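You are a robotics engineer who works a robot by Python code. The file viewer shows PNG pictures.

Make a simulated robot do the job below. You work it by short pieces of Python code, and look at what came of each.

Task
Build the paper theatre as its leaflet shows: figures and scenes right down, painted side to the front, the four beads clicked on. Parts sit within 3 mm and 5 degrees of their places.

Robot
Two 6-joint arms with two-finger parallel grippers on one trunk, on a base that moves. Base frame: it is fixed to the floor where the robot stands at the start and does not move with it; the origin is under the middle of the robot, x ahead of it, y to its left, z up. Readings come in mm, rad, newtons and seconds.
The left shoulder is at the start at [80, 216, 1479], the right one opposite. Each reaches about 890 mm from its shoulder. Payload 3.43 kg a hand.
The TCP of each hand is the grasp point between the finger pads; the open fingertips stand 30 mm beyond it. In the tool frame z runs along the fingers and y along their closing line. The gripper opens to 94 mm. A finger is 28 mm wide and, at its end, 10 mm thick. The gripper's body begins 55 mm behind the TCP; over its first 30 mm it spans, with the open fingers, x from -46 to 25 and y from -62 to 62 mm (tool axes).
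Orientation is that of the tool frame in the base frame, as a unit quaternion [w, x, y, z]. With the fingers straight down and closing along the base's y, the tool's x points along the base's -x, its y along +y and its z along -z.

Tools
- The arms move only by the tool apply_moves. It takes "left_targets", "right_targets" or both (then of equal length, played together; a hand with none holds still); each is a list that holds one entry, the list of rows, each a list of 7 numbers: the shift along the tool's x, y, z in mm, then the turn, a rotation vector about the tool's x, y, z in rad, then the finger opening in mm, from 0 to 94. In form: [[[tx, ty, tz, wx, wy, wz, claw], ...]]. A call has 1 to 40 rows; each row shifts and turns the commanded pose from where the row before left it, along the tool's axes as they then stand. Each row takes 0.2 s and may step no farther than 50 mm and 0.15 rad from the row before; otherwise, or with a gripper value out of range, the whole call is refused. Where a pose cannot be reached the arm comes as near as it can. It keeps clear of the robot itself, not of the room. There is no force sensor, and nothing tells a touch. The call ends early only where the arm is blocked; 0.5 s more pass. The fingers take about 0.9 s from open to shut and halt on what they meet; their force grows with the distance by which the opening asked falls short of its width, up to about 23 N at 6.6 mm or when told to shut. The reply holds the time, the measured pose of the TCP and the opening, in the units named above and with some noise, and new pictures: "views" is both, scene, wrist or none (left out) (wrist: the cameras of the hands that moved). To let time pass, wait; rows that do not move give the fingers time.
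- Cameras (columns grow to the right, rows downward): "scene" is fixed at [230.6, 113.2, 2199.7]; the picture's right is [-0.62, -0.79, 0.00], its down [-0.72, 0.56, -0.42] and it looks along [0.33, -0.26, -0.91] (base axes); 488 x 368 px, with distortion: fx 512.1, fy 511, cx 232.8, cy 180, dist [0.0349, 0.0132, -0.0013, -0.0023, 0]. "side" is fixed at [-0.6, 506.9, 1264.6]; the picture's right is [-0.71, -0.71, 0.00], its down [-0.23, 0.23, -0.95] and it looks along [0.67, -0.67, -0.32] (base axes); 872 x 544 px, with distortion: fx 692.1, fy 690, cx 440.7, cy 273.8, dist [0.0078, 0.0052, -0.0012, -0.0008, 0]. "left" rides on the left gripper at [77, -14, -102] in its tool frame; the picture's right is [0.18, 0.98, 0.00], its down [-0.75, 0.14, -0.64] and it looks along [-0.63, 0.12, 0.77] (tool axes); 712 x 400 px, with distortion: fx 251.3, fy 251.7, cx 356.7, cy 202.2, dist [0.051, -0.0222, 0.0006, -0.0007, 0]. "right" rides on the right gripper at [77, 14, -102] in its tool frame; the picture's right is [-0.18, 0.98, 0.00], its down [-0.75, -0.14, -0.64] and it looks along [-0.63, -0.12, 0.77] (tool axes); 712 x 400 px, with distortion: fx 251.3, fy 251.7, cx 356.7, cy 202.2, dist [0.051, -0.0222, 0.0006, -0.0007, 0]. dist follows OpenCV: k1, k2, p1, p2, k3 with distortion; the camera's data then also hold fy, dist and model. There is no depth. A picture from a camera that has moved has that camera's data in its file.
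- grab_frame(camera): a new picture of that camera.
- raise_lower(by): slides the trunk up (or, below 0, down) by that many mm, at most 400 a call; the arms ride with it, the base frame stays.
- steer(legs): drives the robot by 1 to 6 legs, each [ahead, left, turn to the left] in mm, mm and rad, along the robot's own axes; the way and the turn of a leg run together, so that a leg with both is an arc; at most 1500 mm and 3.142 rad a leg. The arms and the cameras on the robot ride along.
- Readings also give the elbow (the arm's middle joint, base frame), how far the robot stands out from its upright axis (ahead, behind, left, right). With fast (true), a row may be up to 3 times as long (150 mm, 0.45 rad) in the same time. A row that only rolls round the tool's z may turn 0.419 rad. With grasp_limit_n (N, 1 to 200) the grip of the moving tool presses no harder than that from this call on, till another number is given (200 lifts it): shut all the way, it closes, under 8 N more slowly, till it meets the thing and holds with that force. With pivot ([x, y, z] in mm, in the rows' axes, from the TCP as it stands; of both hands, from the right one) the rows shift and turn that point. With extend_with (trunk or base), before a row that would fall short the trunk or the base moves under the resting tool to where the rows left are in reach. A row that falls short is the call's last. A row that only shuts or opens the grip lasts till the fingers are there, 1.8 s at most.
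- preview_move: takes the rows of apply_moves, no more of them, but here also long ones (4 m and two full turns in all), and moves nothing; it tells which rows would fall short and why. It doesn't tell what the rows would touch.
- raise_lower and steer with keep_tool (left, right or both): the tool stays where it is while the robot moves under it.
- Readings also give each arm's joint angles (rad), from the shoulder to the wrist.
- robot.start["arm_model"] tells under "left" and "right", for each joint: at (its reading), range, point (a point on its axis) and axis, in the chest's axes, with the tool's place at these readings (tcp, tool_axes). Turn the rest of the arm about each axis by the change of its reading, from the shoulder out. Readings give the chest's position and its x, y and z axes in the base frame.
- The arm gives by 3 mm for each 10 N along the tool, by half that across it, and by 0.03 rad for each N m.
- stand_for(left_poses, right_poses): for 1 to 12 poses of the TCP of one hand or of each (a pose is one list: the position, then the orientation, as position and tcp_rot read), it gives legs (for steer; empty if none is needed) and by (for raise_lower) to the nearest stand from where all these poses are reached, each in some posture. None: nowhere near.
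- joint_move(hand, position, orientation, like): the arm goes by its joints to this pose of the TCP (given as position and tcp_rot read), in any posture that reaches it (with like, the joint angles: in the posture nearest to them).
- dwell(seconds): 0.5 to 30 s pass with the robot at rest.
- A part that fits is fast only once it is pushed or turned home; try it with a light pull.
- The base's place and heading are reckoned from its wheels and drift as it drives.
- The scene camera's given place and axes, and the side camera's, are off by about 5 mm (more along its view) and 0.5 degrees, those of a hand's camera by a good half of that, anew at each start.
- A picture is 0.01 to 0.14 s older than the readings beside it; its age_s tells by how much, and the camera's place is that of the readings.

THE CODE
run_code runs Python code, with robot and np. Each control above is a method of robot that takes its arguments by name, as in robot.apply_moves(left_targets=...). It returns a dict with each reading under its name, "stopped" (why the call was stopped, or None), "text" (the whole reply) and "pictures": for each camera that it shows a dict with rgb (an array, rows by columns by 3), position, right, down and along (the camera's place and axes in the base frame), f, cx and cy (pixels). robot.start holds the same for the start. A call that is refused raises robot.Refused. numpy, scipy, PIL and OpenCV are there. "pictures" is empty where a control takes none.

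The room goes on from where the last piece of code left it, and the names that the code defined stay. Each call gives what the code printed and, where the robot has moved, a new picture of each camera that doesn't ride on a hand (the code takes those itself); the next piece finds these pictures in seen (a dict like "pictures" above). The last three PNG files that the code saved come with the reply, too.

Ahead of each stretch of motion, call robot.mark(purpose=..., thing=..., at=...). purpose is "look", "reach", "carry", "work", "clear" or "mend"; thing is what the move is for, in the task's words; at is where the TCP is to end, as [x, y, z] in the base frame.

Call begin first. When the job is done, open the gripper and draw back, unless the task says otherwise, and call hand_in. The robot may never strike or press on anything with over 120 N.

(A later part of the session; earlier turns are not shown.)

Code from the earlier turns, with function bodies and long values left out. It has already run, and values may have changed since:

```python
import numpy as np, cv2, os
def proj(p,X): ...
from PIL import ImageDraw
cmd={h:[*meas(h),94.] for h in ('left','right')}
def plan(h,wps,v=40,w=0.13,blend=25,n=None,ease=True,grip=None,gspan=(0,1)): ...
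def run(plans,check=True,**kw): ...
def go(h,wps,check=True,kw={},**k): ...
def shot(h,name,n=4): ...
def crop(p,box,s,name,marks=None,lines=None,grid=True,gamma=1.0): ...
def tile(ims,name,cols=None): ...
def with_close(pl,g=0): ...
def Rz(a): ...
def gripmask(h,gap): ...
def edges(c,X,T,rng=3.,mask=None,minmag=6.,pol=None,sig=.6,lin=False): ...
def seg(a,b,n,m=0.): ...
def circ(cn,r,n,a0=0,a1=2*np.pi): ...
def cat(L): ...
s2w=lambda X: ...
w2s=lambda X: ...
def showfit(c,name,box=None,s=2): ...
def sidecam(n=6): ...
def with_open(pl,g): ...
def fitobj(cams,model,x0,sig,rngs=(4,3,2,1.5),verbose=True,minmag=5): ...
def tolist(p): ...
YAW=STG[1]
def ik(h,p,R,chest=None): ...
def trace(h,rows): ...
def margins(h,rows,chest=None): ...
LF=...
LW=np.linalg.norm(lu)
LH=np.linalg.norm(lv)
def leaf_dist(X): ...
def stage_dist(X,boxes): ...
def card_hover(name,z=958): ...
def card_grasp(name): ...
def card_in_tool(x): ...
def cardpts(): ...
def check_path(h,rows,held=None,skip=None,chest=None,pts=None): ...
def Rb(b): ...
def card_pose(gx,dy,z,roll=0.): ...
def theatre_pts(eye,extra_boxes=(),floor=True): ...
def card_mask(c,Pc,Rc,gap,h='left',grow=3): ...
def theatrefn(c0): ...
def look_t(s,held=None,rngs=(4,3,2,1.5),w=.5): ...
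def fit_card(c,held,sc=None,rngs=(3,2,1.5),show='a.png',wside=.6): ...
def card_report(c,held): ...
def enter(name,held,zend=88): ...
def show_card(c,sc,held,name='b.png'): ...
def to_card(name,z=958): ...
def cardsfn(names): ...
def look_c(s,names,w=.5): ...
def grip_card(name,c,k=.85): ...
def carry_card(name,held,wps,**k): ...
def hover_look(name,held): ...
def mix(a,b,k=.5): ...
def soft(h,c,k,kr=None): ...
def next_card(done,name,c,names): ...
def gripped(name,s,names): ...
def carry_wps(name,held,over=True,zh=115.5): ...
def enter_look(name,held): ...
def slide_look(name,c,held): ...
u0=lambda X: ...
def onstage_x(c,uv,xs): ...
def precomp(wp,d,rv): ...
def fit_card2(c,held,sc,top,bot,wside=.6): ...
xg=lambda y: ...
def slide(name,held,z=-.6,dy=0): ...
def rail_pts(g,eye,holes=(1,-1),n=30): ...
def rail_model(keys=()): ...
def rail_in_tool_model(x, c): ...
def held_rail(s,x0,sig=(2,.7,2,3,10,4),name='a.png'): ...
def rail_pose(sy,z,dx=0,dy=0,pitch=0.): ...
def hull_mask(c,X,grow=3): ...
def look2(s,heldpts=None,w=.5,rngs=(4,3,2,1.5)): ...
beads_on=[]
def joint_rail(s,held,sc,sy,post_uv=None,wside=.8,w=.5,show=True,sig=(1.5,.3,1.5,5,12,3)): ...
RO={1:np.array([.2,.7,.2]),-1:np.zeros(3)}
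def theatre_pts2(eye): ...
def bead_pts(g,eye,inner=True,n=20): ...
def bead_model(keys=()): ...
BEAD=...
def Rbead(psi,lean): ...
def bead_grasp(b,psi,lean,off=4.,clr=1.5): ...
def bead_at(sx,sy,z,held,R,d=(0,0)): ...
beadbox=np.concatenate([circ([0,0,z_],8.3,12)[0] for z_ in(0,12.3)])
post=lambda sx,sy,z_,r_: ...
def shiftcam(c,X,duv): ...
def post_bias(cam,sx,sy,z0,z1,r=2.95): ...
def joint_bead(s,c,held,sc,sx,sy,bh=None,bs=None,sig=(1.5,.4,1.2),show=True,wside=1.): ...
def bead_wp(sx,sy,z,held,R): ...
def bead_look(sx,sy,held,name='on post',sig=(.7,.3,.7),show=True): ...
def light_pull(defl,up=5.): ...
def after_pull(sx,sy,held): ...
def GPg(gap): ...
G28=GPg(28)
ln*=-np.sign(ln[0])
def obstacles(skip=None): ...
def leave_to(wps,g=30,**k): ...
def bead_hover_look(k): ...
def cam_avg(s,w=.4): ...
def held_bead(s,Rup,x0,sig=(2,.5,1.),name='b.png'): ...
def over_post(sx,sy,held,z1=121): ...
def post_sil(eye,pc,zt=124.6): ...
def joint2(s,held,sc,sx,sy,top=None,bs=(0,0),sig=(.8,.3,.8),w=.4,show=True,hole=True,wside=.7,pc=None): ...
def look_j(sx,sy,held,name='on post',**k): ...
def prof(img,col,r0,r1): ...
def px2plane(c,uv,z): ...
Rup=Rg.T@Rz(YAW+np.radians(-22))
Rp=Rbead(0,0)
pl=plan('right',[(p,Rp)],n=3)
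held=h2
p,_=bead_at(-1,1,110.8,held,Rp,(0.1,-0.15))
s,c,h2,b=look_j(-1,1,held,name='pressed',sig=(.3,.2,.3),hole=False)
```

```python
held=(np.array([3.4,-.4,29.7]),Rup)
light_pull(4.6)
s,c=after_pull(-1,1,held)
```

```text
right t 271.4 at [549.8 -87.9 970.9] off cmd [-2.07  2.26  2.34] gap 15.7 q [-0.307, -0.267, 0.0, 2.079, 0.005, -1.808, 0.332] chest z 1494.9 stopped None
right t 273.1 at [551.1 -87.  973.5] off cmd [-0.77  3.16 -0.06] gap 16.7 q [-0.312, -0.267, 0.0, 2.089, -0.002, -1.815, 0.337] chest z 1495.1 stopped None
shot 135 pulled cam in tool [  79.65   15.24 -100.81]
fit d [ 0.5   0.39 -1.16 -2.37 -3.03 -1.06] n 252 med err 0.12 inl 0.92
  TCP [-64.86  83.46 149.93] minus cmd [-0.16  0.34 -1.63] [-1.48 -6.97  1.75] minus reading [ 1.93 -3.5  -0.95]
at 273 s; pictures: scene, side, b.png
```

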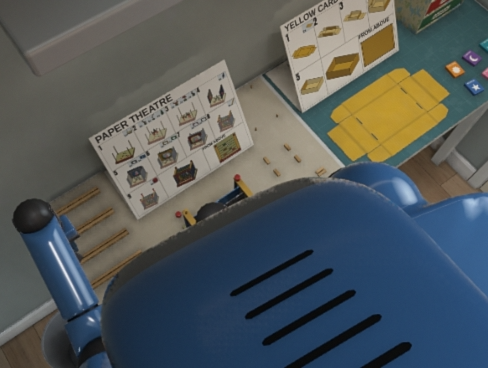

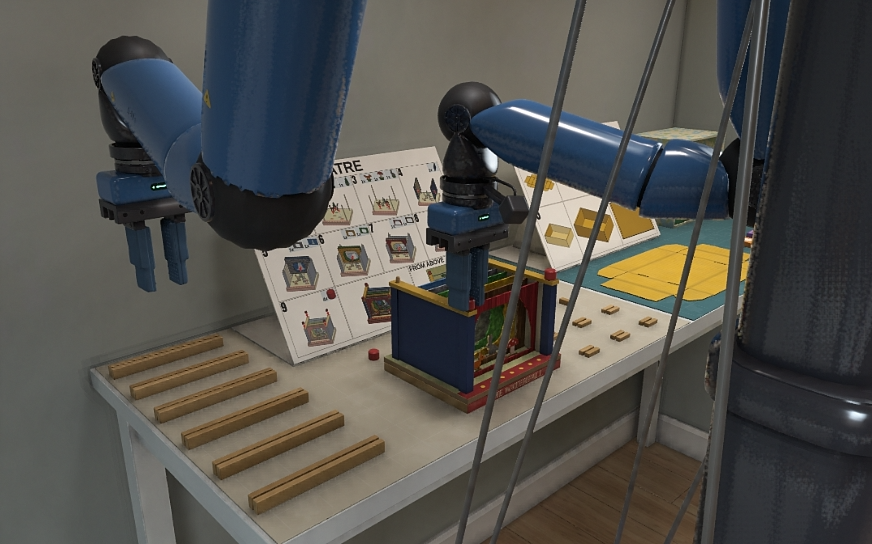

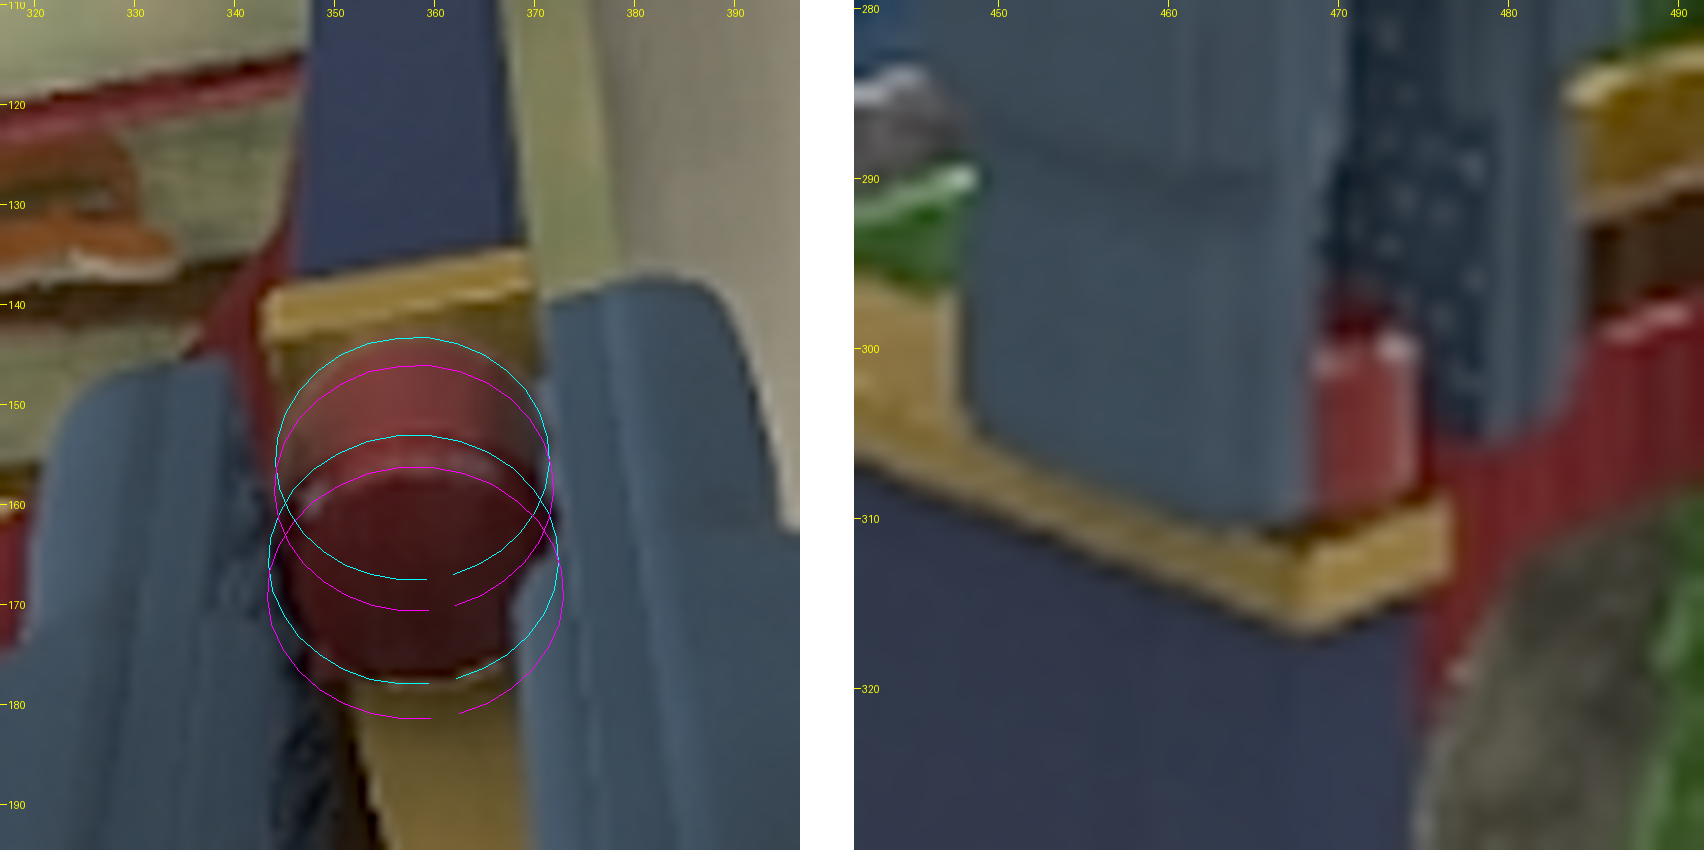

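```python
beads_on.append((-1,1)); B_=obstacles()[0]
soft('right',c,.5)
b1=BEAD[1].copy()
print(w2s(b1))
for psi,lean in [(-122,14),(-115,14),(-110,12),(-100,12),(-100,8),(-90,10),(-90,0),(-75,0),(-60,-10),(-130,16),(-122,18)]:
    pg,Rg=bead_grasp(b1,psi,lean,off=4,clr=2.2)
    d=[min(stage_dist(G28@Rg.T+pg+[0,0,z],B_) for z in(0,15,32,60,90,120)),min(leaf_dist(G28@Rg.T+pg+[0,0,z]).min() for z in (0,32))]
    o=ik('right',pg,Rg)
    print(psi,lean,np.round(d,1),round(o['d']),round(o['q6'],2))
print(robot.start['arm_model']['right'].keys() if hasattr(robot.start['arm_model']['right'],'keys') else robot.start['arm_model']['right'])
print(LF,LW,LH,ln)
```

```text
[126.49  83.55 -21.3 ]
-122 14 [12.3 11. ] 669 1.34
-115 14 [ 8.6 21.2] 665 1.34
-110 12 [ 1.2 27.9] 658 1.33
-100 12 [ 0.  28.4] 654 1.33
-100 8 [ 0.  28.5] 647 1.31
-90 10 [ 0.  29.7] 646 1.31
-90 0 [ 0.  29.8] 638 1.28
-75 0 [ 0.  26.3] 639 1.28
-60 -10 [ 9.6 24.2] 652 1.31
-130 16 [12.5  0. ] 678 1.31
-122 18 [12.5  3.8] 680 1.3
dict_keys(['at', 'range', 'point', 'axis', 'slides', 'tcp', 'tool_axes'])
{'BR': array([ 790.52, -411.36,  803.61]), 'TR': array([ 939.85, -416.72, 1064.27]), 'TL': array([ 950.41,    3.18, 1065.11]), 'BL': array([798.87,   9.35, 807.37])} 420.8090353842672 300.447568977936 [-0.87  0.01  0.5 ]
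at 273 s; pictures: none, as the robot has not moved
```

```python
res=[]
for psi in range(-135,-20,5):
    for lean in range(-24,22,2):
        pg,Rg=bead_grasp(b1,psi,lean,off=4,clr=2.2)
        d=[min(stage_dist(G28@Rg.T+pg+[0,0,z],B_) for z in(0,15,32,60,90)),leaf_dist(G28@Rg.T+pg).min()]
        res.append((min(d),psi,lean,*d))
res.sort(reverse=True)
for r_ in res[:25]: print(np.round(r_,1))
print(len(G28)); 
for z in sorted(set(np.round(G28[:,2]/20)*20)):
    k=np.abs(G28[:,2]-z)<=10; print(z,G28[k].min(0),G28[k].max(0))
```

```text
[ 16.5 -60.  -22.   16.5  17.3]
[ 16.4 -65.  -24.   16.4  17.9]
[ 16.3 -65.  -22.   16.3  19.5]
[ 16.3 -75.  -24.   16.3  24. ]
[ 16.2 -70.  -24.   16.2  20.7]
[ 16.2 -75.  -22.   16.2  25.3]
[ 16.2 -70.  -22.   16.2  22.2]
[ 16.  -80.  -24.   16.   27.2]
[ 15.8 -70.  -20.   15.8  23.6]
[ 15.6 -55.  -22.   15.9  15.6]
[ 15.5 -60.  -24.   16.8  15.5]
[ 14.7 -65.  -20.   14.7  21.1]
[ 14.5 -70.  -18.   14.5  25. ]
[ 14.4 -75.  -20.   14.4  26.1]
[ 13.8 -60.  -20.   13.8  19.1]
[ 13.6 -50.  -22.   13.6  14.3]
[ 13.6 -55.  -24.   17.3  13.6]
[ 13.5 -55.  -20.   13.5  17.5]
[ 13.2 -80.  -22.   13.2  27.2]
[ 13.  -70.  -16.   13.   25.2]
[ 13.  -65.  -18.   13.   22.7]
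[  12.8 -115.    18.    12.8   14.9]
[  12.7 -115.    20.    12.9   12.7]
[ 12.5 -45.  -22.   12.5  13.6]
[  12.4 -120.    14.    12.4   13.8]
2401
-200.0 [ -44.  -44. -190.] [  44.   44. -190.]
-180.0 [ -44.  -44. -190.] [  44.     44.   -178.33]
-160.0 [ -44.    -44.   -166.67] [  44.   44. -155.]
-140.0 [ -44.    -44.   -143.33] [ 105.     44.   -131.67]
-120.0 [ -44.    -44.   -127.83] [ 105.    44.  -113.5]
-100.0 [ -46.    -52.   -106.33] [105.  52. -92.]
-80.0 [-46.   -52.   -88.83] [ 25.    52.   -70.33]
-60.0 [-46.   -52.   -64.17] [ 25.  52. -55.]
-40.0 [-14.   -30.   -45.83] [ 14.    30.   -36.67]
-20.0 [-14.  -30.  -27.5] [ 14.    30.   -18.33]
0.0 [-14.   -30.    -9.17] [14. 30. 10.]
20.0 [-13. -24.  10.] [13. 24. 30.]
40.0 [-13. -24.  30.] [13. 24. 30.]
at 273 s; pictures: none, as the robot has not moved
```

```python
for off in(-3,0):
  for psi,lean in [(-70,-12),(-70,-14),(-70,-16),(-65,-12),(-65,-14),(-60,-10),(-60,-12),(-60,-14),(-55,-12),(-50,-12)]:
    pg,Rg=bead_grasp(b1,psi,lean,off=off,clr=2.)
    d=[stage_dist(G28@Rg.T+pg+[0,0,z],B_) for z in(0,15,32,60,90)]+[leaf_dist(G28@Rg.T+pg).min()]
    X=G28@Rg.T+pg; Y=w2s(X); dd=np.min([np.linalg.norm(np.maximum(0,np.maximum(np.array(b[0::2])-Y,Y-np.array(b[1::2]))),axis=1) for b in B_],axis=0)
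    print(off,psi,lean,np.round(d,1),G28[dd.argmin()],Y[dd.argmin()].round())
```

```text
-3 -70 -12 [ 1.   1.   1.   8.9 17.7 27.6] [ 25. -52. -55.] [74. 75. 72.]
-3 -70 -14 [ 4.   4.   4.  11.5 17.9 27.6] [ 25. -52. -55.] [75. 72. 72.]
-3 -70 -16 [ 7.   7.   7.  14.3 18.1 27.5] [ 25. -52. -55.] [76. 69. 73.]
-3 -65 -12 [ 5.6  5.6  5.5 12.3 17.8 27.5] [ 25. -52. -55.] [75. 70. 72.]
-3 -65 -14 [ 8.5  8.5  8.5 15.3 18.1 27.5] [ 25. -52. -55.] [77. 68. 72.]
-3 -60 -10 [ 7.3  7.3  6.9 13.3 17.8 27.7] [ 25. -52. -55.] [75. 69. 71.]
-3 -60 -12 [10.1 10.1  9.8 16.4 18.2 27.6] [ 25. -52. -55.] [77. 66. 72.]
-3 -60 -14 [ 8.7 13.  12.6 19.5 18.6 27.2] [ 62. -30. -92.] [ 84.  98. 117.]
-3 -55 -12 [ 6.7 12.8 14.1 20.  18.8 27.9] [ 62. -30. -92.] [ 80.  98. 115.]
-3 -50 -12 [ 2.5 12.2 18.2 22.1 19.8 28.4] [ 62. -30. -92.] [ 79.  94. 115.]
0 -70 -12 [ 3.9  3.9  3.9 11.1 18.7 26.6] [ 25. -52. -55.] [75. 72. 72.]
0 -70 -14 [ 6.9  6.9  6.9 14.  18.9 26.6] [ 25. -52. -55.] [76. 69. 72.]
0 -70 -16 [10.  10.   9.8 16.9 19.1 26.5] [ 25. -52. -55.] [77. 66. 73.]
0 -65 -12 [ 8.4  8.4  8.2 15.  19.  26.3] [ 25. -52. -55.] [76. 68. 72.]
0 -65 -14 [11.3 11.4 11.3 18.  19.4 26.2] [ 62. -30. -92.] [ 86.  99. 117.]
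0 -60 -10 [10.  10.   9.5 16.1 19.3 26.2] [ 25. -52. -55.] [77. 66. 71.]
0 -60 -12 [ 9.3 12.9 12.5 19.  19.7 26.1] [ 62. -30. -92.] [ 83.  99. 115.]
0 -60 -14 [ 8.4 14.5 15.1 21.2 20.1 25.9] [ 62. -30. -92.] [ 85.  95. 117.]
0 -55 -12 [ 5.5 14.6 16.7 21.8 20.6 26.2] [ 62. -30. -92.] [ 82.  95. 115.]
0 -50 -12 [ 3.1 12.4 20.7 24.5 22.  26.5] [ 62. -30. -92.] [ 81.  91. 115.]
at 273 s; pictures: none, as the robot has not moved
```

```python
sc=sidecam(6); t,R=c['tool']
im=crop(sc,(420,140,560,320),6,None); d=ImageDraw.Draw(im)
k=G28[:,0]>47
for q in proj(sc,G28[k]@R.T+t): U,V=(q-[420,140]+.5)*6; d.ellipse([U-1,V-1,U+1,V+1],fill=(255,255,0))
im.save('c.png')
PSI,LEAN,OFFB=-66,-16,1.
pg,Rg=bead_grasp(b1,PSI,LEAN,off=OFFB,clr=2.)
print([round(stage_dist(G28@Rg.T+pg+[0,0,z],B_),1) for z in(0,8,15,32,60,90,120)],leaf_dist(G28@Rg.T+pg).min())
p0=cmd['right'][0].copy()
wps=[(p0+[0,0,32],None),(p0+[95,0,36],Rbead(-35,-9)),(pg+[4,0,150],Rg),(pg+[0,0,32],Rg)]
g_=cmd['right'][2]; cmd['right'][2]=30
pl=plan('right',wps,blend=30); cmd['right'][2]=g_
print(len(pl[0]),pg)
tr=trace('right',pl[0]); print(np.array([p for p,R in tr]).round())
print([round(float(stage_dist(G28@R.T+p,B_)),1) for p,R in tr])
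print([round(float(leaf_dist(G28@R.T+p).min()),1) for p,R in tr])
margins('right',pl[0]); print(robot.preview_move(right_targets=[pl[0]])['text'][:200])
```

```text
[np.float64(11.8), np.float64(14.6), np.float64(14.6), np.float64(13.6), np.float64(20.8), np.float64(20.0), np.float64(22.3)] 25.598380369158136
15 [ 746.54 -103.47  834.85]
[[ 552.  -90.  991.]
 [ 561.  -90. 1002.]
 [ 583.  -90. 1006.]
 [ 602.  -90. 1007.]
 [ 620.  -90. 1008.]
 [ 641.  -91. 1007.]
 [ 661.  -92. 1005.]
 [ 682.  -95. 1001.]
 [ 705.  -98.  995.]
 [ 729. -101.  989.]
 [ 746. -103.  974.]
 [ 749. -103.  946.]
 [ 748. -103.  908.]
 [ 747. -103.  880.]
 [ 747. -103.  867.]]
[10.6, 20.9, 26.8, 35.4, 38.6, 37.7, 27.0, 23.8, 19.4, 19.6, 24.2, 25.3, 23.6, 12.6, 13.6]
[277.6, 274.2, 255.3, 238.3, 221.0, 201.8, 182.0, 160.7, 137.4, 113.1, 90.5, 73.9, 56.2, 43.0, 36.8]
q6 [1.88 1.94 1.98 2.   2.02 2.02 2.01 1.98 1.94 1.89 1.81 1.72 1.6  1.5  1.46]
d max 634.5274605027195
right hand would fall short: row 6 (row 6: joint 5 at its end (1 is at the shoulder); short by 21.0 mm and 0.122 rad; another posture of the arm reaches the last pose; with extend_with the robot looks
at 273 s; pictures: scene, side, c.png
```

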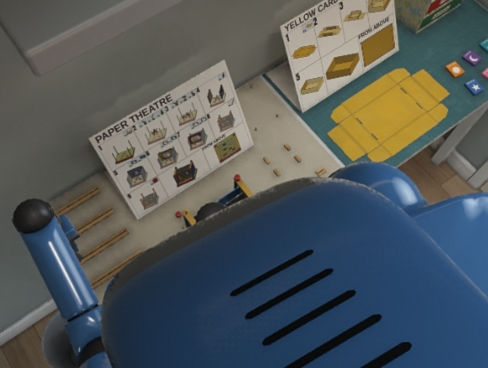

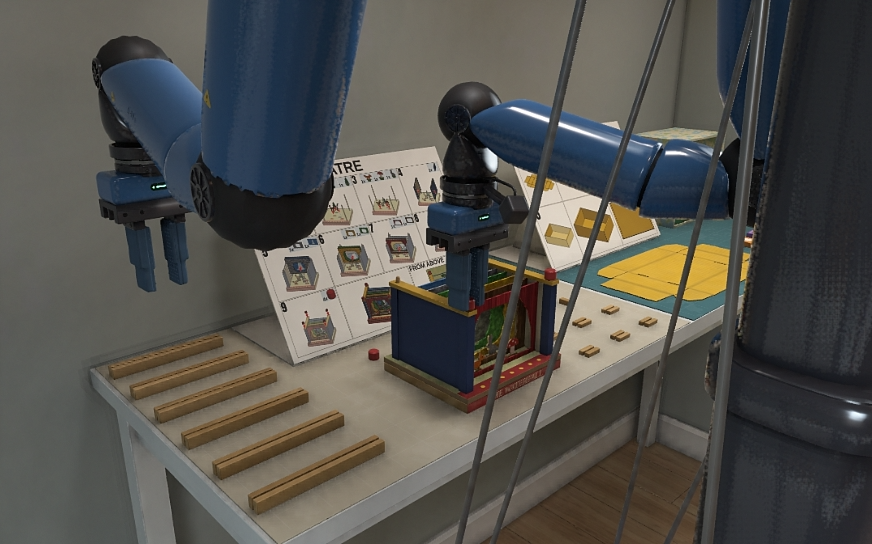

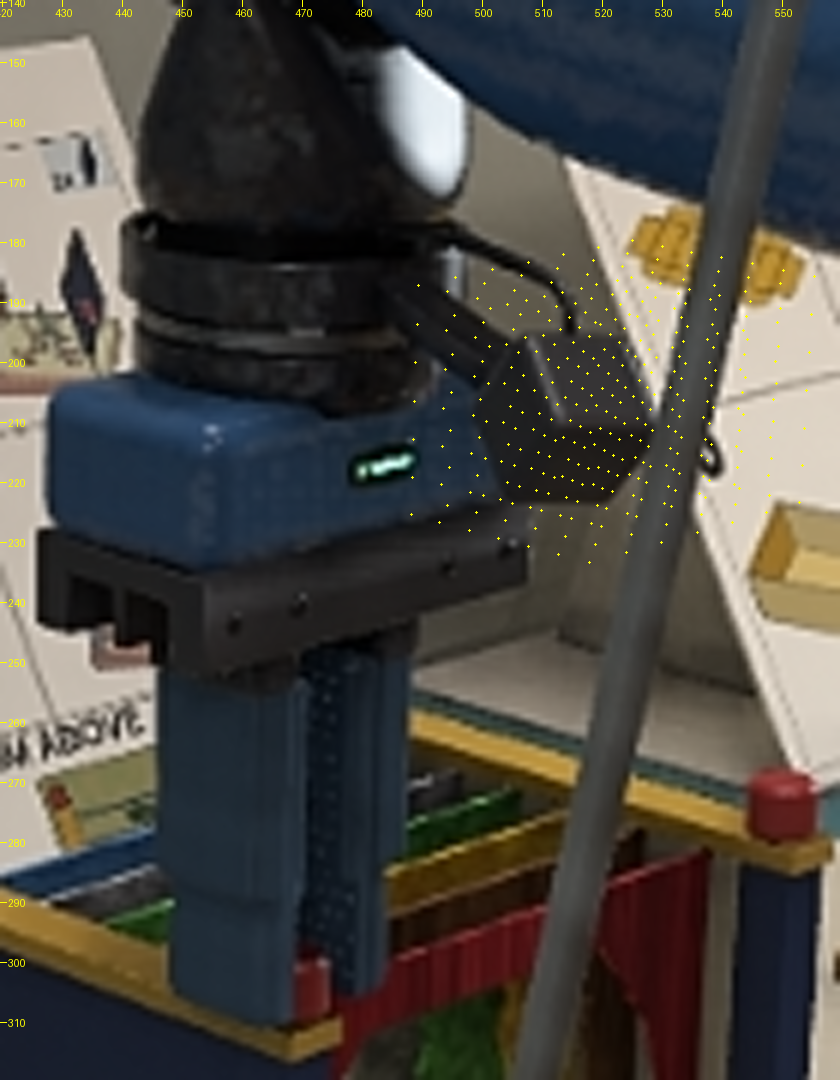

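```python
print(robot.start['arm_model']['right']['range'])
PSI,LEAN,OFFB=-119,14,4.
pg,Rg=bead_grasp(b1,PSI,LEAN,off=OFFB,clr=2.2)
print([round(float(stage_dist(G28@Rg.T+pg+[0,0,z],B_)),1) for z in(0,8,15,32,60,90,120)],leaf_dist(G28@Rg.T+pg).min())
X=G28@Rg.T+pg; print(G28[leaf_dist(X).argmin()])
wps=[(p0+[0,0,32],None),(p0+[95,0,36],Rbead(-62,7)),(pg+[6,0,152],Rg),(pg+[3,0,32],Rg)]
g_=cmd['right'][2]; cmd['right'][2]=30
pl=plan('right',wps,blend=30,w=.14); cmd['right'][2]=g_
print(len(pl[0]),pg, max(np.linalg.norm(r_[3:6]) for r_ in pl[0]))
tr=trace('right',pl[0]); print(np.array([p for p,R in tr]).round())
print([round(float(stage_dist(G28@R.T+p,B_)),1) for p,R in tr])
print([round(float(leaf_dist(G28@R.T+p).min()),1) for p,R in tr])
margins('right',pl[0]); print(robot.preview_move(right_targets=[pl[0]])['text'][:300])
```

```text
[[-1.8675, 1.8675], [-1.15192, 2.16421], [0.0, 0.0], [0.03491, 2.56563], [-2.86234, 2.86234], [-2.00713, 2.00713], [-3.00197, 3.00197]]
[12.2, 12.2, 12.2, 12.1, 18.7, 18.0, 20.0] 15.211110802327605
[105.  30. -92.]
21 [744.66 -92.09 834.91] 0.1334654948681344
[[ 552.  -90.  990.]
 [ 556.  -90.  999.]
 [ 567.  -90. 1004.]
 [ 583.  -90. 1006.]
 [ 595.  -90. 1007.]
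 [ 607.  -90. 1007.]
 [ 618.  -90. 1008.]
 [ 631.  -90. 1008.]
 [ 644.  -90. 1007.]
 [ 656.  -90. 1006.]
 [ 669.  -90. 1004.]
 [ 682.  -91. 1001.]
 [ 696.  -91.  998.]
 [ 710.  -91.  996.]
 [ 725.  -92.  992.]
 [ 740.  -92.  984.]
 [ 748.  -92.  971.]
 [ 750.  -92.  947.]
 [ 749.  -92.  909.]
 [ 748.  -92.  880.]
 [ 748.  -92.  867.]]
[10.1, 17.6, 22.5, 26.2, 30.5, 36.7, 38.7, 38.6, 32.9, 29.7, 26.8, 24.9, 20.8, 18.5, 20.1, 25.5, 24.4, 25.7, 23.9, 11.2, 12.5]
[277.4, 275.9, 266.3, 250.7, 238.9, 227.5, 216.4, 204.8, 193.3, 182.2, 171.4, 160.2, 146.6, 132.5, 117.8, 100.6, 79.5, 66.6, 48.5, 34.9, 28.5]
q6 [1.87 1.9  1.91 1.91 1.91 1.91 1.91 1.91 1.91 1.91 1.92 1.92 1.92 1.92 1.92 1.89 1.85 1.78 1.65 1.54 1.49]
d max 647.706038737267
every row is in reach
at 273 s; pictures: scene, side
```

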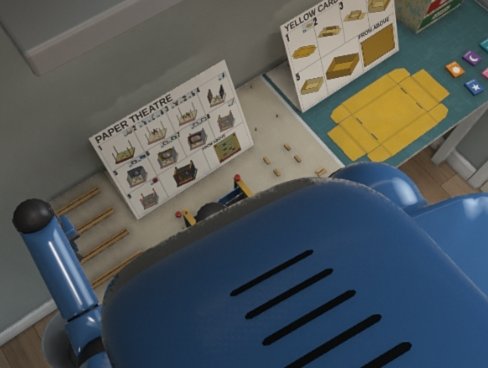

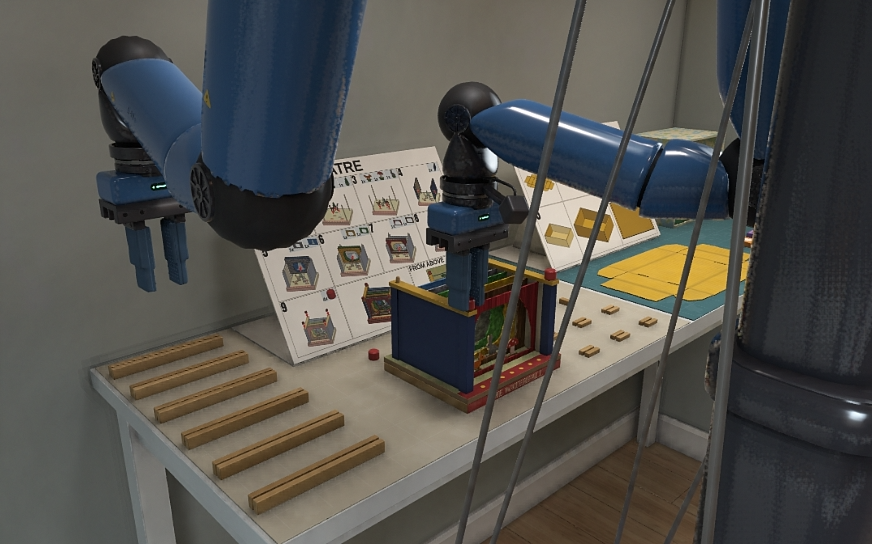

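```python
o=ik('right',pg,Rg); wr=pg-205*Rg[:,2]; seg_=np.linspace(o['elbow'],wr,30); print('forearm axis to theatre',stage_dist(seg_,B_),o['elbow'],wr)
assert stage_dist(seg_,B_)>70
wps=[(p0+[0,0,32],None),(p0+[95,0,36],Rbead(-62,7)),(pg+[8,0,152],Rg),(pg+[5,0,32],Rg)]
robot.mark(purpose='reach',thing='bead',at=tolist(pg))
leave_to(wps,blend=30,w=.145)
s=shot('right','bead1 hover',n=5); c=cam_avg(s)
x=fitobj([(c,gripmask('right',s['gap']))],bead_model(),b1,[4,4,.05],rngs=(8,6,4,3,2,1.5)); print(x)
u=proj(c,x[:3]+[0,0,6])[0].astype(int); showfit(c,'b.png',(u[0]-45,u[1]-35,u[0]+45,u[1]+45),8); showfit(c,'a.png',(0,0,712,400),2)
sc=sidecam(20)
def bead_tiles(sc,name='c.png',rings=True):
    T_=[]
    for sx,sy in beads_on:
        P=s2w([sx*67.9,sy*82.9,116.5]); v=proj(sc,P)[0].astype(int)
        L=[proj(sc,circ(P+[0,0,z_],8.2,30)[0]) for z_ in(0,11.3)]
        q=np.array([[-77.7,-7.7],[77.7,-7.7],[77.7,7.7],[-77.7,7.7],[-77.7,-7.7]])
        for z_ in (110.4,115.7):
            pts=np.concatenate([np.linspace([a[0],a[1]+sy*82.9,z_],[b_[0],b_[1]+sy*82.9,z_],20) for a,b_ in zip(q[:-1],q[1:])])+RO[sy]*[1,1,0]
            L.append((proj(sc,s2w(pts)),(255,0,255)))
        T_.append(crop(sc,(v[0]-14,v[1]-17,v[0]+14,v[1]+11),16,None,gamma=.7,lines=L if rings else []))
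    tile(T_,name)
bead_tiles(sc)
```

```text
forearm axis to theatre 121.91689345965945 [ 502.13 -117.9  1194.34] [ 769.86  -49.38 1033.82]
right t 278.0 at [748.8 -88.9 871. ] off cmd [-0.86  3.19  4.09] gap 30.4 q [-0.251, 0.431, 0.0, 0.908, -0.171, -1.511, 2.377] chest z 1495.1 stopped None
shot 136 bead1 hover cam in tool [  77.78   14.45 -101.76]
  reading minus cmd [-0.29  0.18  2.99] [1.67 0.99 6.2 ]
obj [741.61 -93.33 800.68] n 48 med 0.13 inl 0.90
[741.61 -93.33 800.68]
at 278 s; pictures: scene, side, b.png, a.png, c.png
```

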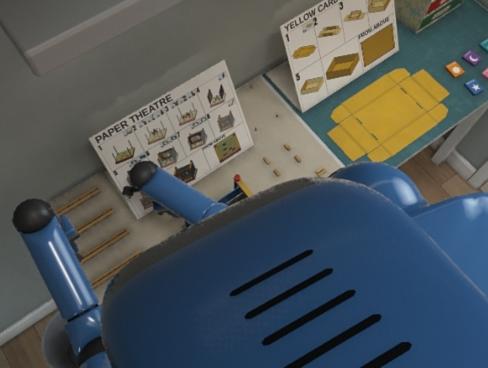

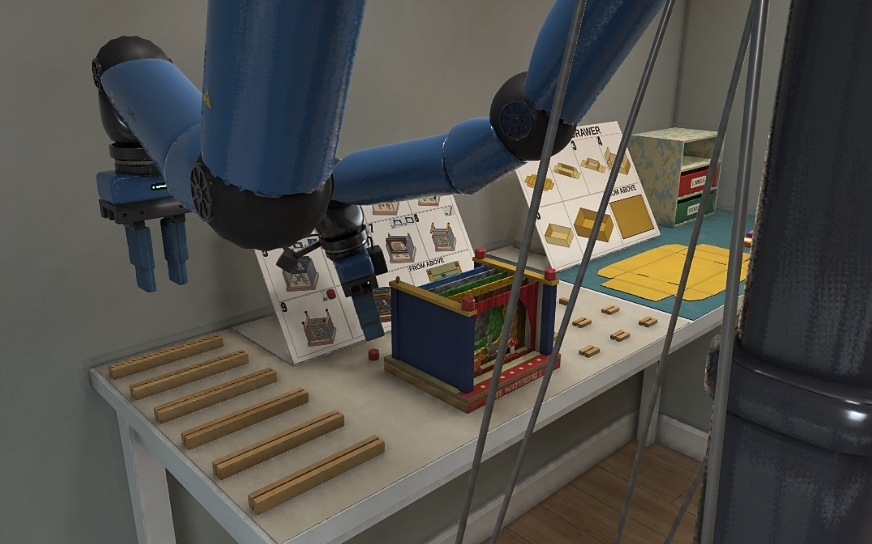

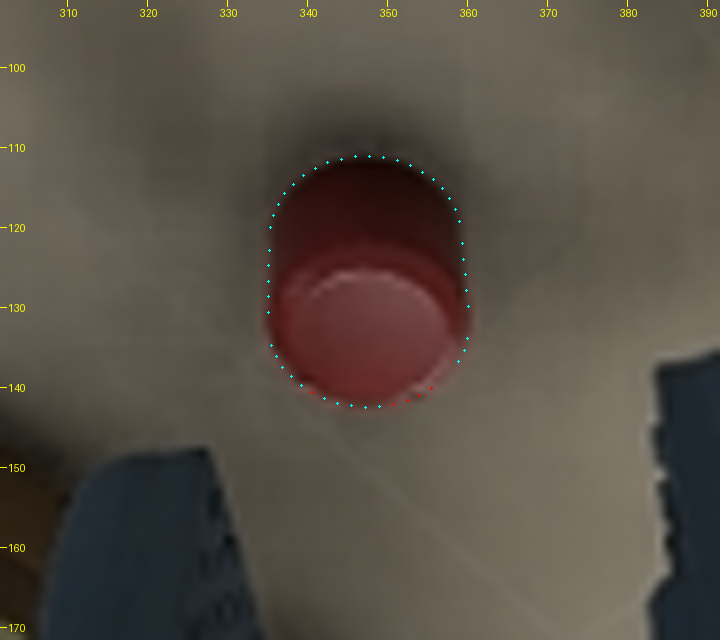

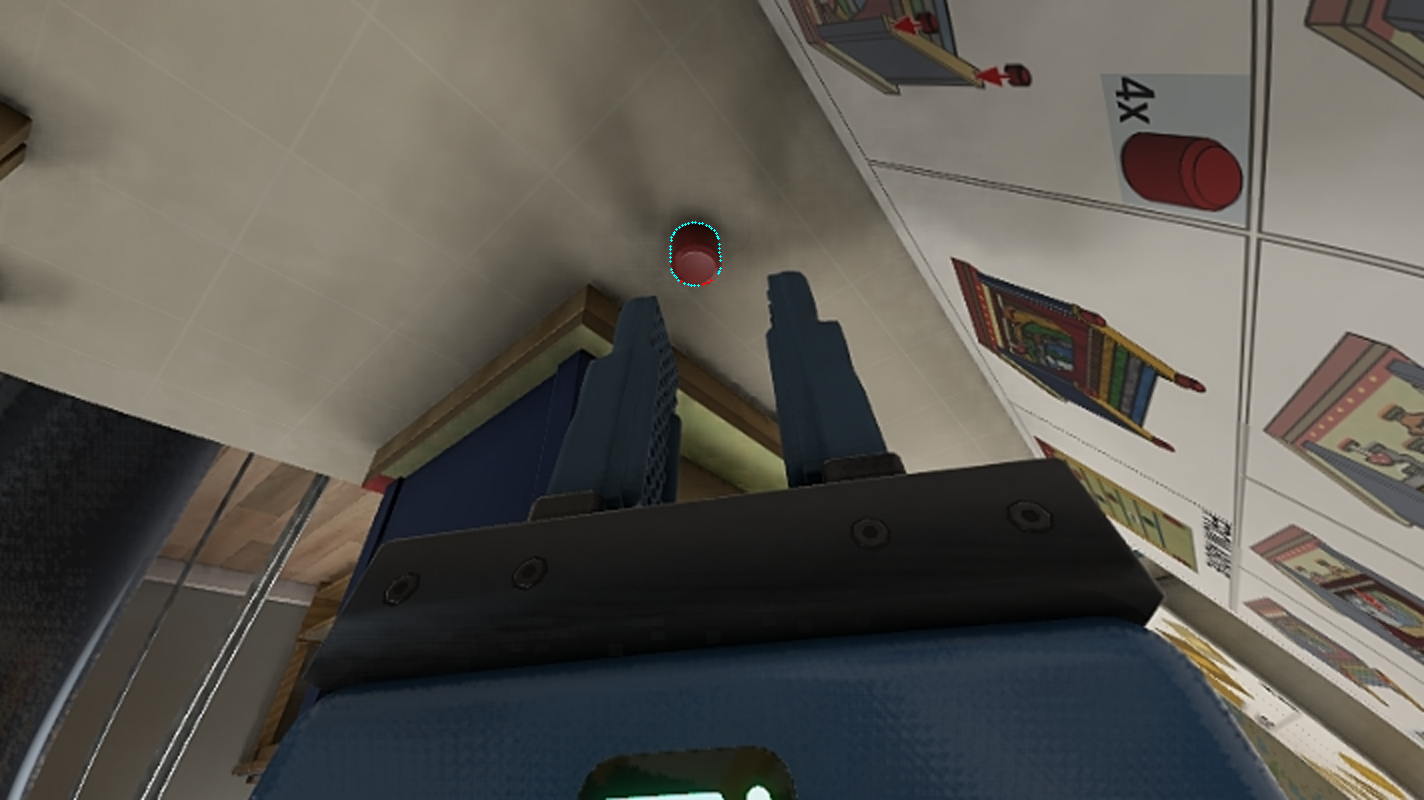

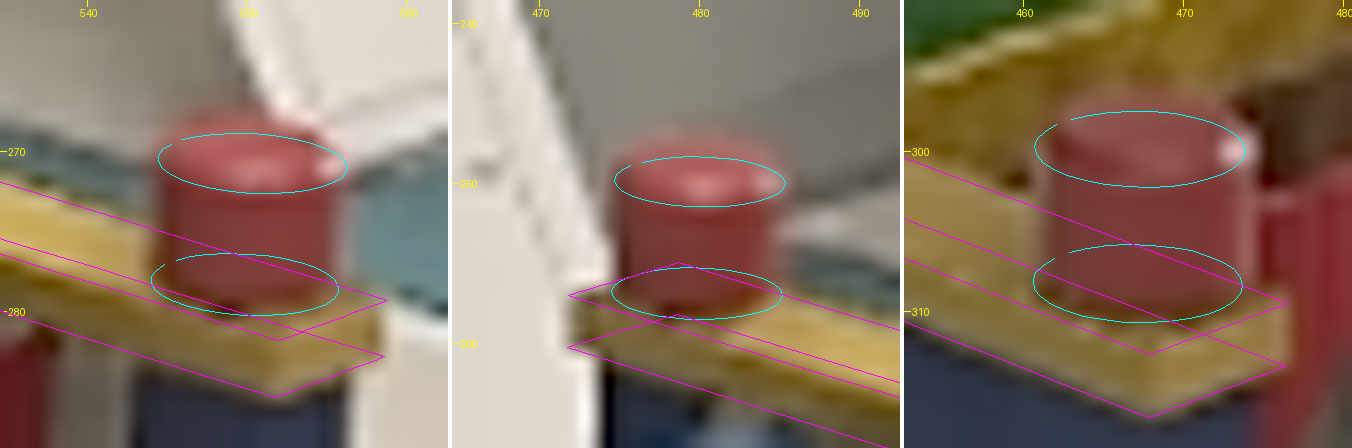

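```python
c2=look2(s); showfit(c2,'a.png',(0,0,712,400),2)
x2=fitobj([(c2,gripmask('right',s['gap']))],bead_model(),b1,[4,4,.05],rngs=(6,4,3,2,1.5))
x3=fitobj([(c2,gripmask('right',s['gap']))],bead_model(),x2,[4,4,4],rngs=(2,1.5))
t,R=c2['tool']; print(t,cmd['right'][0],c['tool'][0])
g=s['gap']/2; L=[]
for sg in(1,-1):
    q=np.array([[12,sg*g,30],[12,sg*(g+10),30],[-12,sg*(g+10),30],[-12,sg*g,30],[12,sg*g,30]]); L.append(proj(sc,q@R.T+t))
L+=[proj(sc,circ(x2+[0,0,z_],8.2,30)[0]) for z_ in(0,11.3)]
crop(sc,(345,310,405,368),16,'c.png',gamma=.7,lines=L)
```

```text
fit d [ 2.29 -0.5   3.74  3.16 -2.15 -4.87] n 48 med err 0.07 inl 0.98
  TCP [134.98  86.72  49.77] minus cmd [1.92 0.18 4.85] [ 4.   -1.66 -1.77] minus reading [ 2.42 -3.34  1.07]
obj [742.48 -94.62 800.71] n 50 med 0.15 inl 0.90
obj [743.06 -93.96 801.99] n 50 med 0.07 inl 0.90
[751.58 -91.96 871.77] [749.66 -92.09 866.91] [749.48 -91.99 868.71]
at 278 s; pictures: a.png, c.png
```

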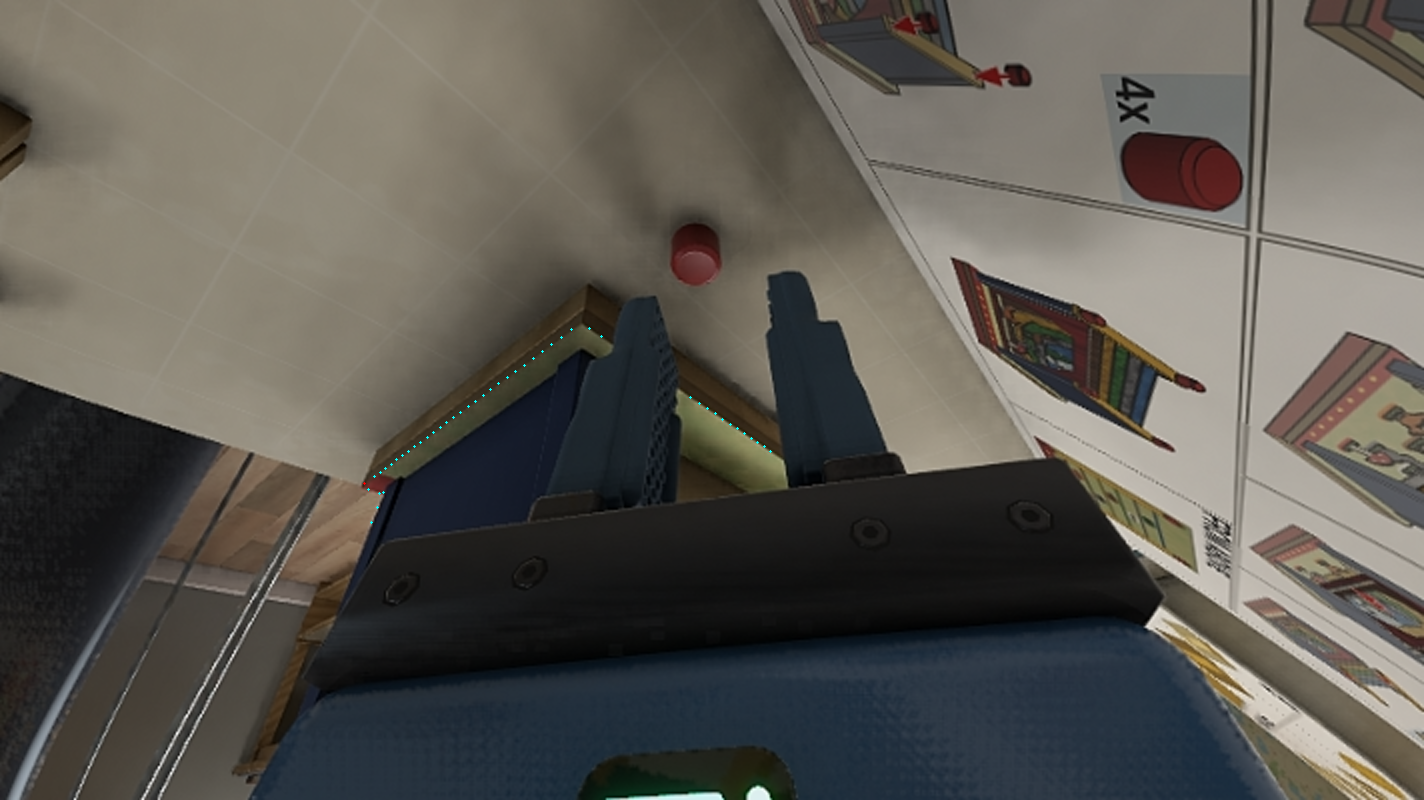

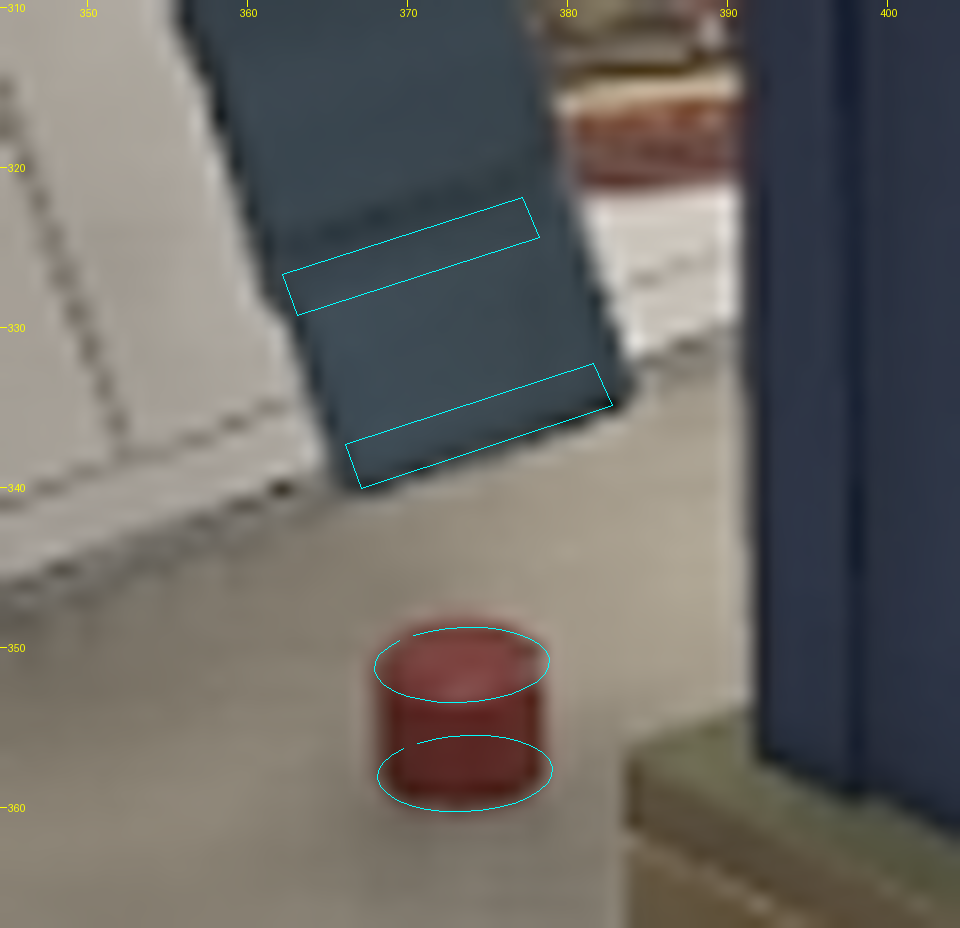

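```python
soft('right',c2,.75)
b1=np.array([742.6,-94.5,800.9])
pg,Rg=bead_grasp(b1,PSI,LEAN,off=OFFB,clr=2.4)
robot.mark(purpose='reach',thing='bead',at=tolist(pg))
run({'right':with_close(plan('right',[(pg+[.5,0,16],Rg),(pg,Rg)],v=14,blend=8))})
s=shot('right','bead1 gripped',n=5); c=look2(s,beadbox+[7,0,33])
Rup=Rg.T@Rz(YAW+np.radians(PSI))
t,R=c['tool']; print(Rg.T@(b1-pg),R.T@(b1-t))
held=held_bead(s,Rup,(Rg.T@(b1-pg)+R.T@(b1-t))/2*[1,0,1]+[0,-.35,0]); print(held)
```

```text
right t 279.9 at [741.9 -88.5 833.7] off cmd [-2.36  3.19 -1.61] gap 16.2 q [-0.255, 0.475, 0.0, 0.705, -0.173, -1.356, 2.407] chest z 1495.1 stopped None
shot 137 bead1 gripped cam in tool [  77.3    14.11 -101.95]
fit d [ 0.   -1.02  0.65 -0.03 -9.67 -1.65] n 25 med err 0.09 inl 0.92
  TCP [127.24  85.9   12.13] minus cmd [-0.41 -0.89 -1.19] [ 0.77 -8.73  1.31] minus reading [ 1.9  -4.27  0.52]
[ 5.16  0.   34.18] [ 5.66 -0.31 32.82]
obj [ 5.62 -0.24 31.76] n 32 med 0.10 inl 0.88
(array([ 5.62, -0.24, 31.76]), array([[-0.97, -0.  , -0.24],
       [-0.  ,  1.  ,  0.  ],
       [ 0.24, -0.  , -0.97]]))
at 280 s; pictures: scene, side, b.png
```

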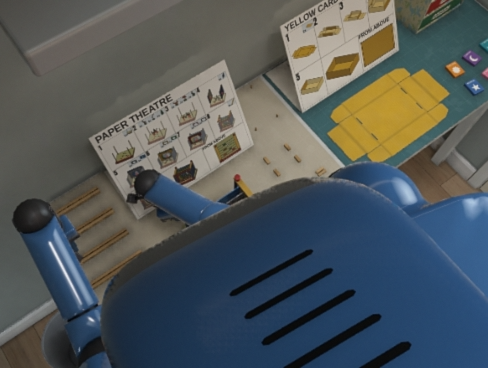

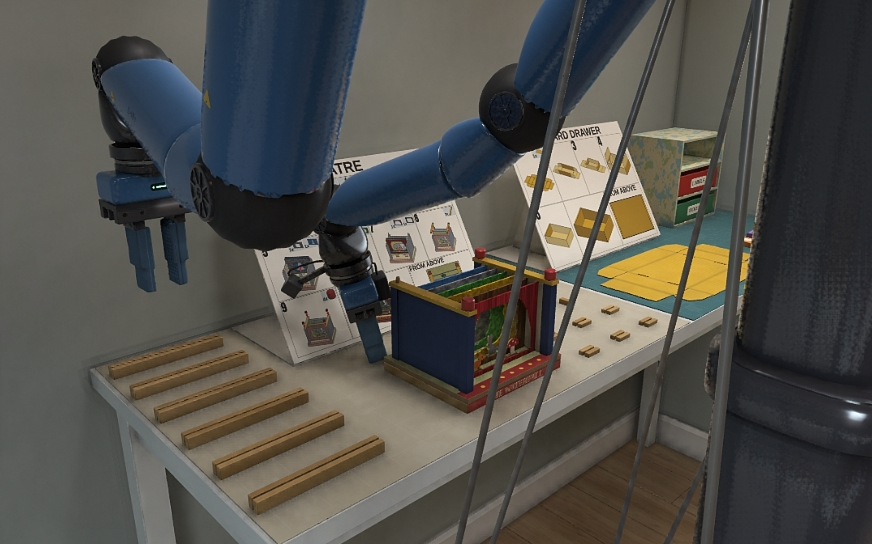

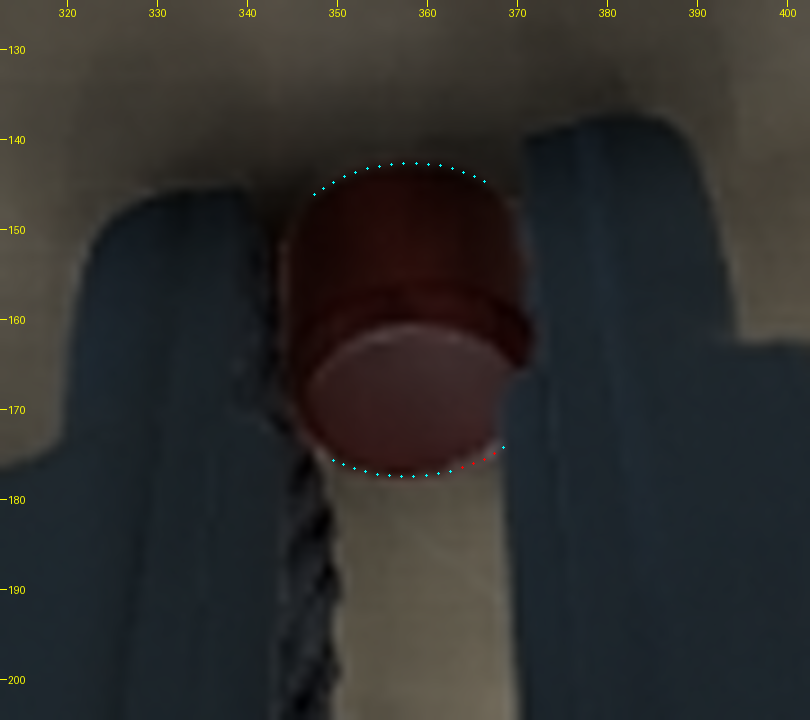

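```python
sc_h=sc; sc=sidecam(20)
def tipfit(sc,t,R,g,name):
    X,T=seg([10,-(g+10),30],[-10,-(g+10),30],14)
    ok,m,n,_=edges(sc,X@R.T+t,T@R.T,2.5,None,4)
    P=proj(sc,X@R.T+t); dz=((proj(sc,X@R.T+t+[0,0,1])-P)*n).sum(1); e=((m-P)*n).sum(1)/dz
    print(name,'finger end is higher than model by',np.round(e[ok],1),np.median(e[ok]))
    L=[]
    for sg in(1,-1):
        q=np.array([[12,sg*g,30],[12,sg*(g+10),30],[-12,sg*(g+10),30],[-12,sg*g,30],[12,sg*g,30]]); L.append(proj(sc,q@R.T+t))
    L+=[proj(sc,circ(b1+[0,0,z_],8.2,30)[0]) for z_ in(0,11.3)]
    return crop(sc,(350,325,400,370),16,None,gamma=.7,lines=L)
tile([tipfit(sc_h,*c2['tool'],15.2,'hover'),tipfit(sc,*c['tool'],8.1,'grasp')],'c.png')
print(c['tool'][0])
```

```text
hover finger end is higher than model by [-1.4 -1.2 -1.1 -1.3 -1.3 -1.3 -1.4 -1.4 -1.3 -1.4 -1.3 -1.2 -1.3 -1.1] -1.2860100436649073
grasp finger end is higher than model by [-1.4 -1.5 -1.4 -1.1 -1.1 -1.2 -1.1 -1.2 -1.1 -0.9 -0.9  3.8  3.9] -1.103752557766127
[743.82 -92.57 834.13]
at 280 s; pictures: c.png
```

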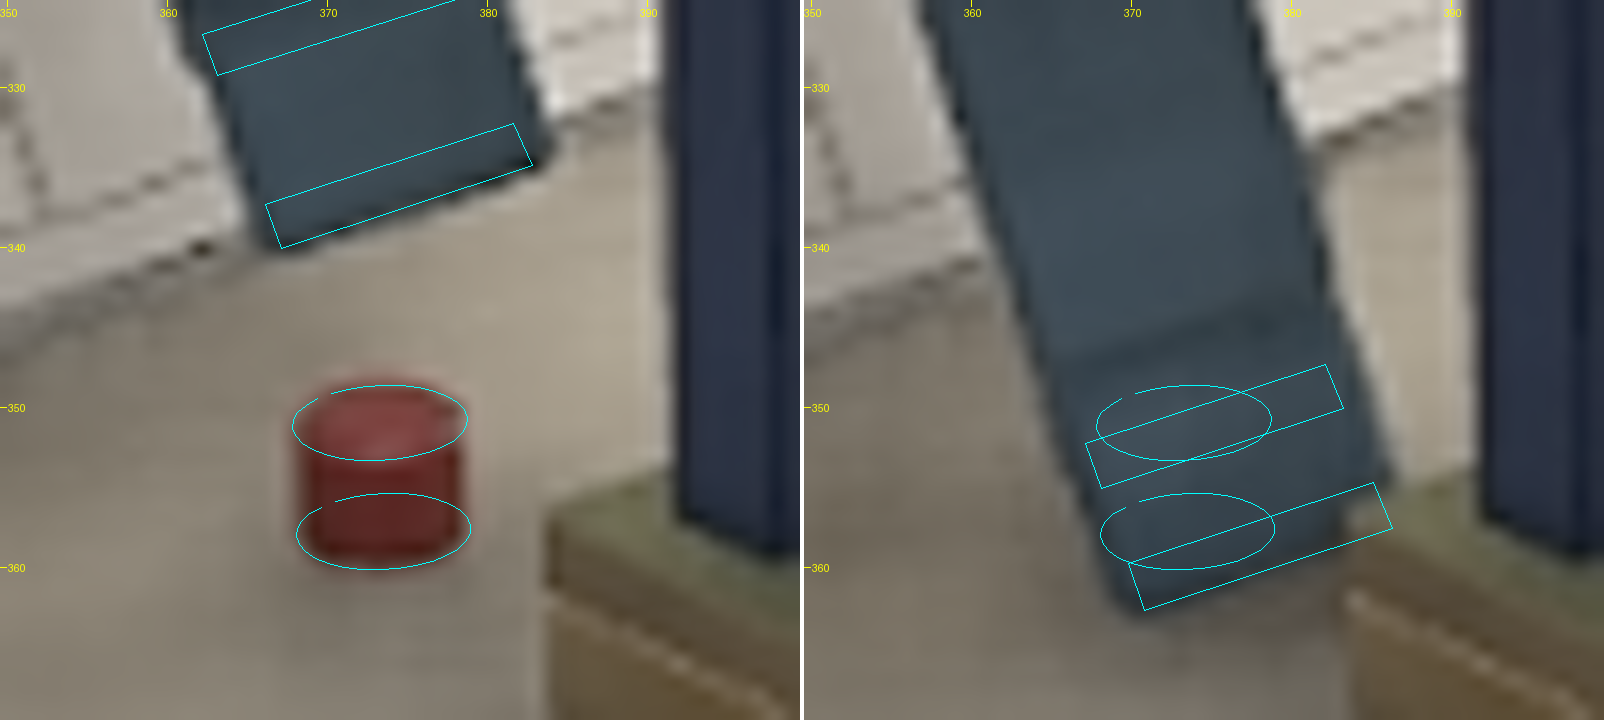

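```python
p=cmd['right'][0]+[0,0,2.8]
robot.mark(purpose='mend',thing='bead',at=tolist(p))
cmd['right'][2]=20.
run({'right':with_close(with_open(plan('right',[(p,None)],n=1),20))})
s=shot('right','bead1 regripped',n=5); c=look2(s,beadbox+[7,0,33])
t,R=c['tool']; sc=sidecam(20); tile([tipfit(sc,t,R,s['gap']/2,'regrip')],'c.png'); print(t,R.T@(b1-t+[0,0,1.1]))
held=held_bead(s,Rup,R.T@(b1-t+[0,0,1.1])*[1,0,1]+[0,-.35,0]); print(held,'low corner over foot',(np.array([12,0,30])-held[0])@Rup[:,2])
```

```text
right t 281.3 at [742.2 -87.9 838.7] off cmd [-2.06  3.79  0.59] gap 16.1 q [-0.253, 0.469, 0.0, 0.726, -0.173, -1.372, 2.405] chest z 1495.1 stopped None
shot 138 bead1 regripped cam in tool [  77.39   13.86 -100.94]
fit d [ 0.52 -1.04  0.04  0.08 -8.58 -1.02] n 28 med err 0.11 inl 0.96
  TCP [127.84  86.18  15.18] minus cmd [ 0.19 -0.61 -0.93] [ 1.01 -8.18  1.95] minus reading [ 2.27 -4.62 -0.84]
regrip finger end is higher than model by [-0.6 -0.8 -0.9 -0.9 -0.9 -0.9 -0.9 -0.9 -0.8 -0.6 -0.6 -0.2  0.2  0.4] -0.7861183478701126
[744.43 -92.31 837.18] [ 5.6  -0.69 34.84]
obj [ 5.66 -0.35 34.69] n 32 med 0.16 inl 0.84
(array([ 5.66, -0.35, 34.69]), array([[-0.97, -0.  , -0.24],
       [-0.  ,  1.  ,  0.  ],
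       [ 0.24, -0.  , -0.97]])) low corner over foot 3.011850800255438
at 281 s; pictures: scene, side, c.png, b.png
```

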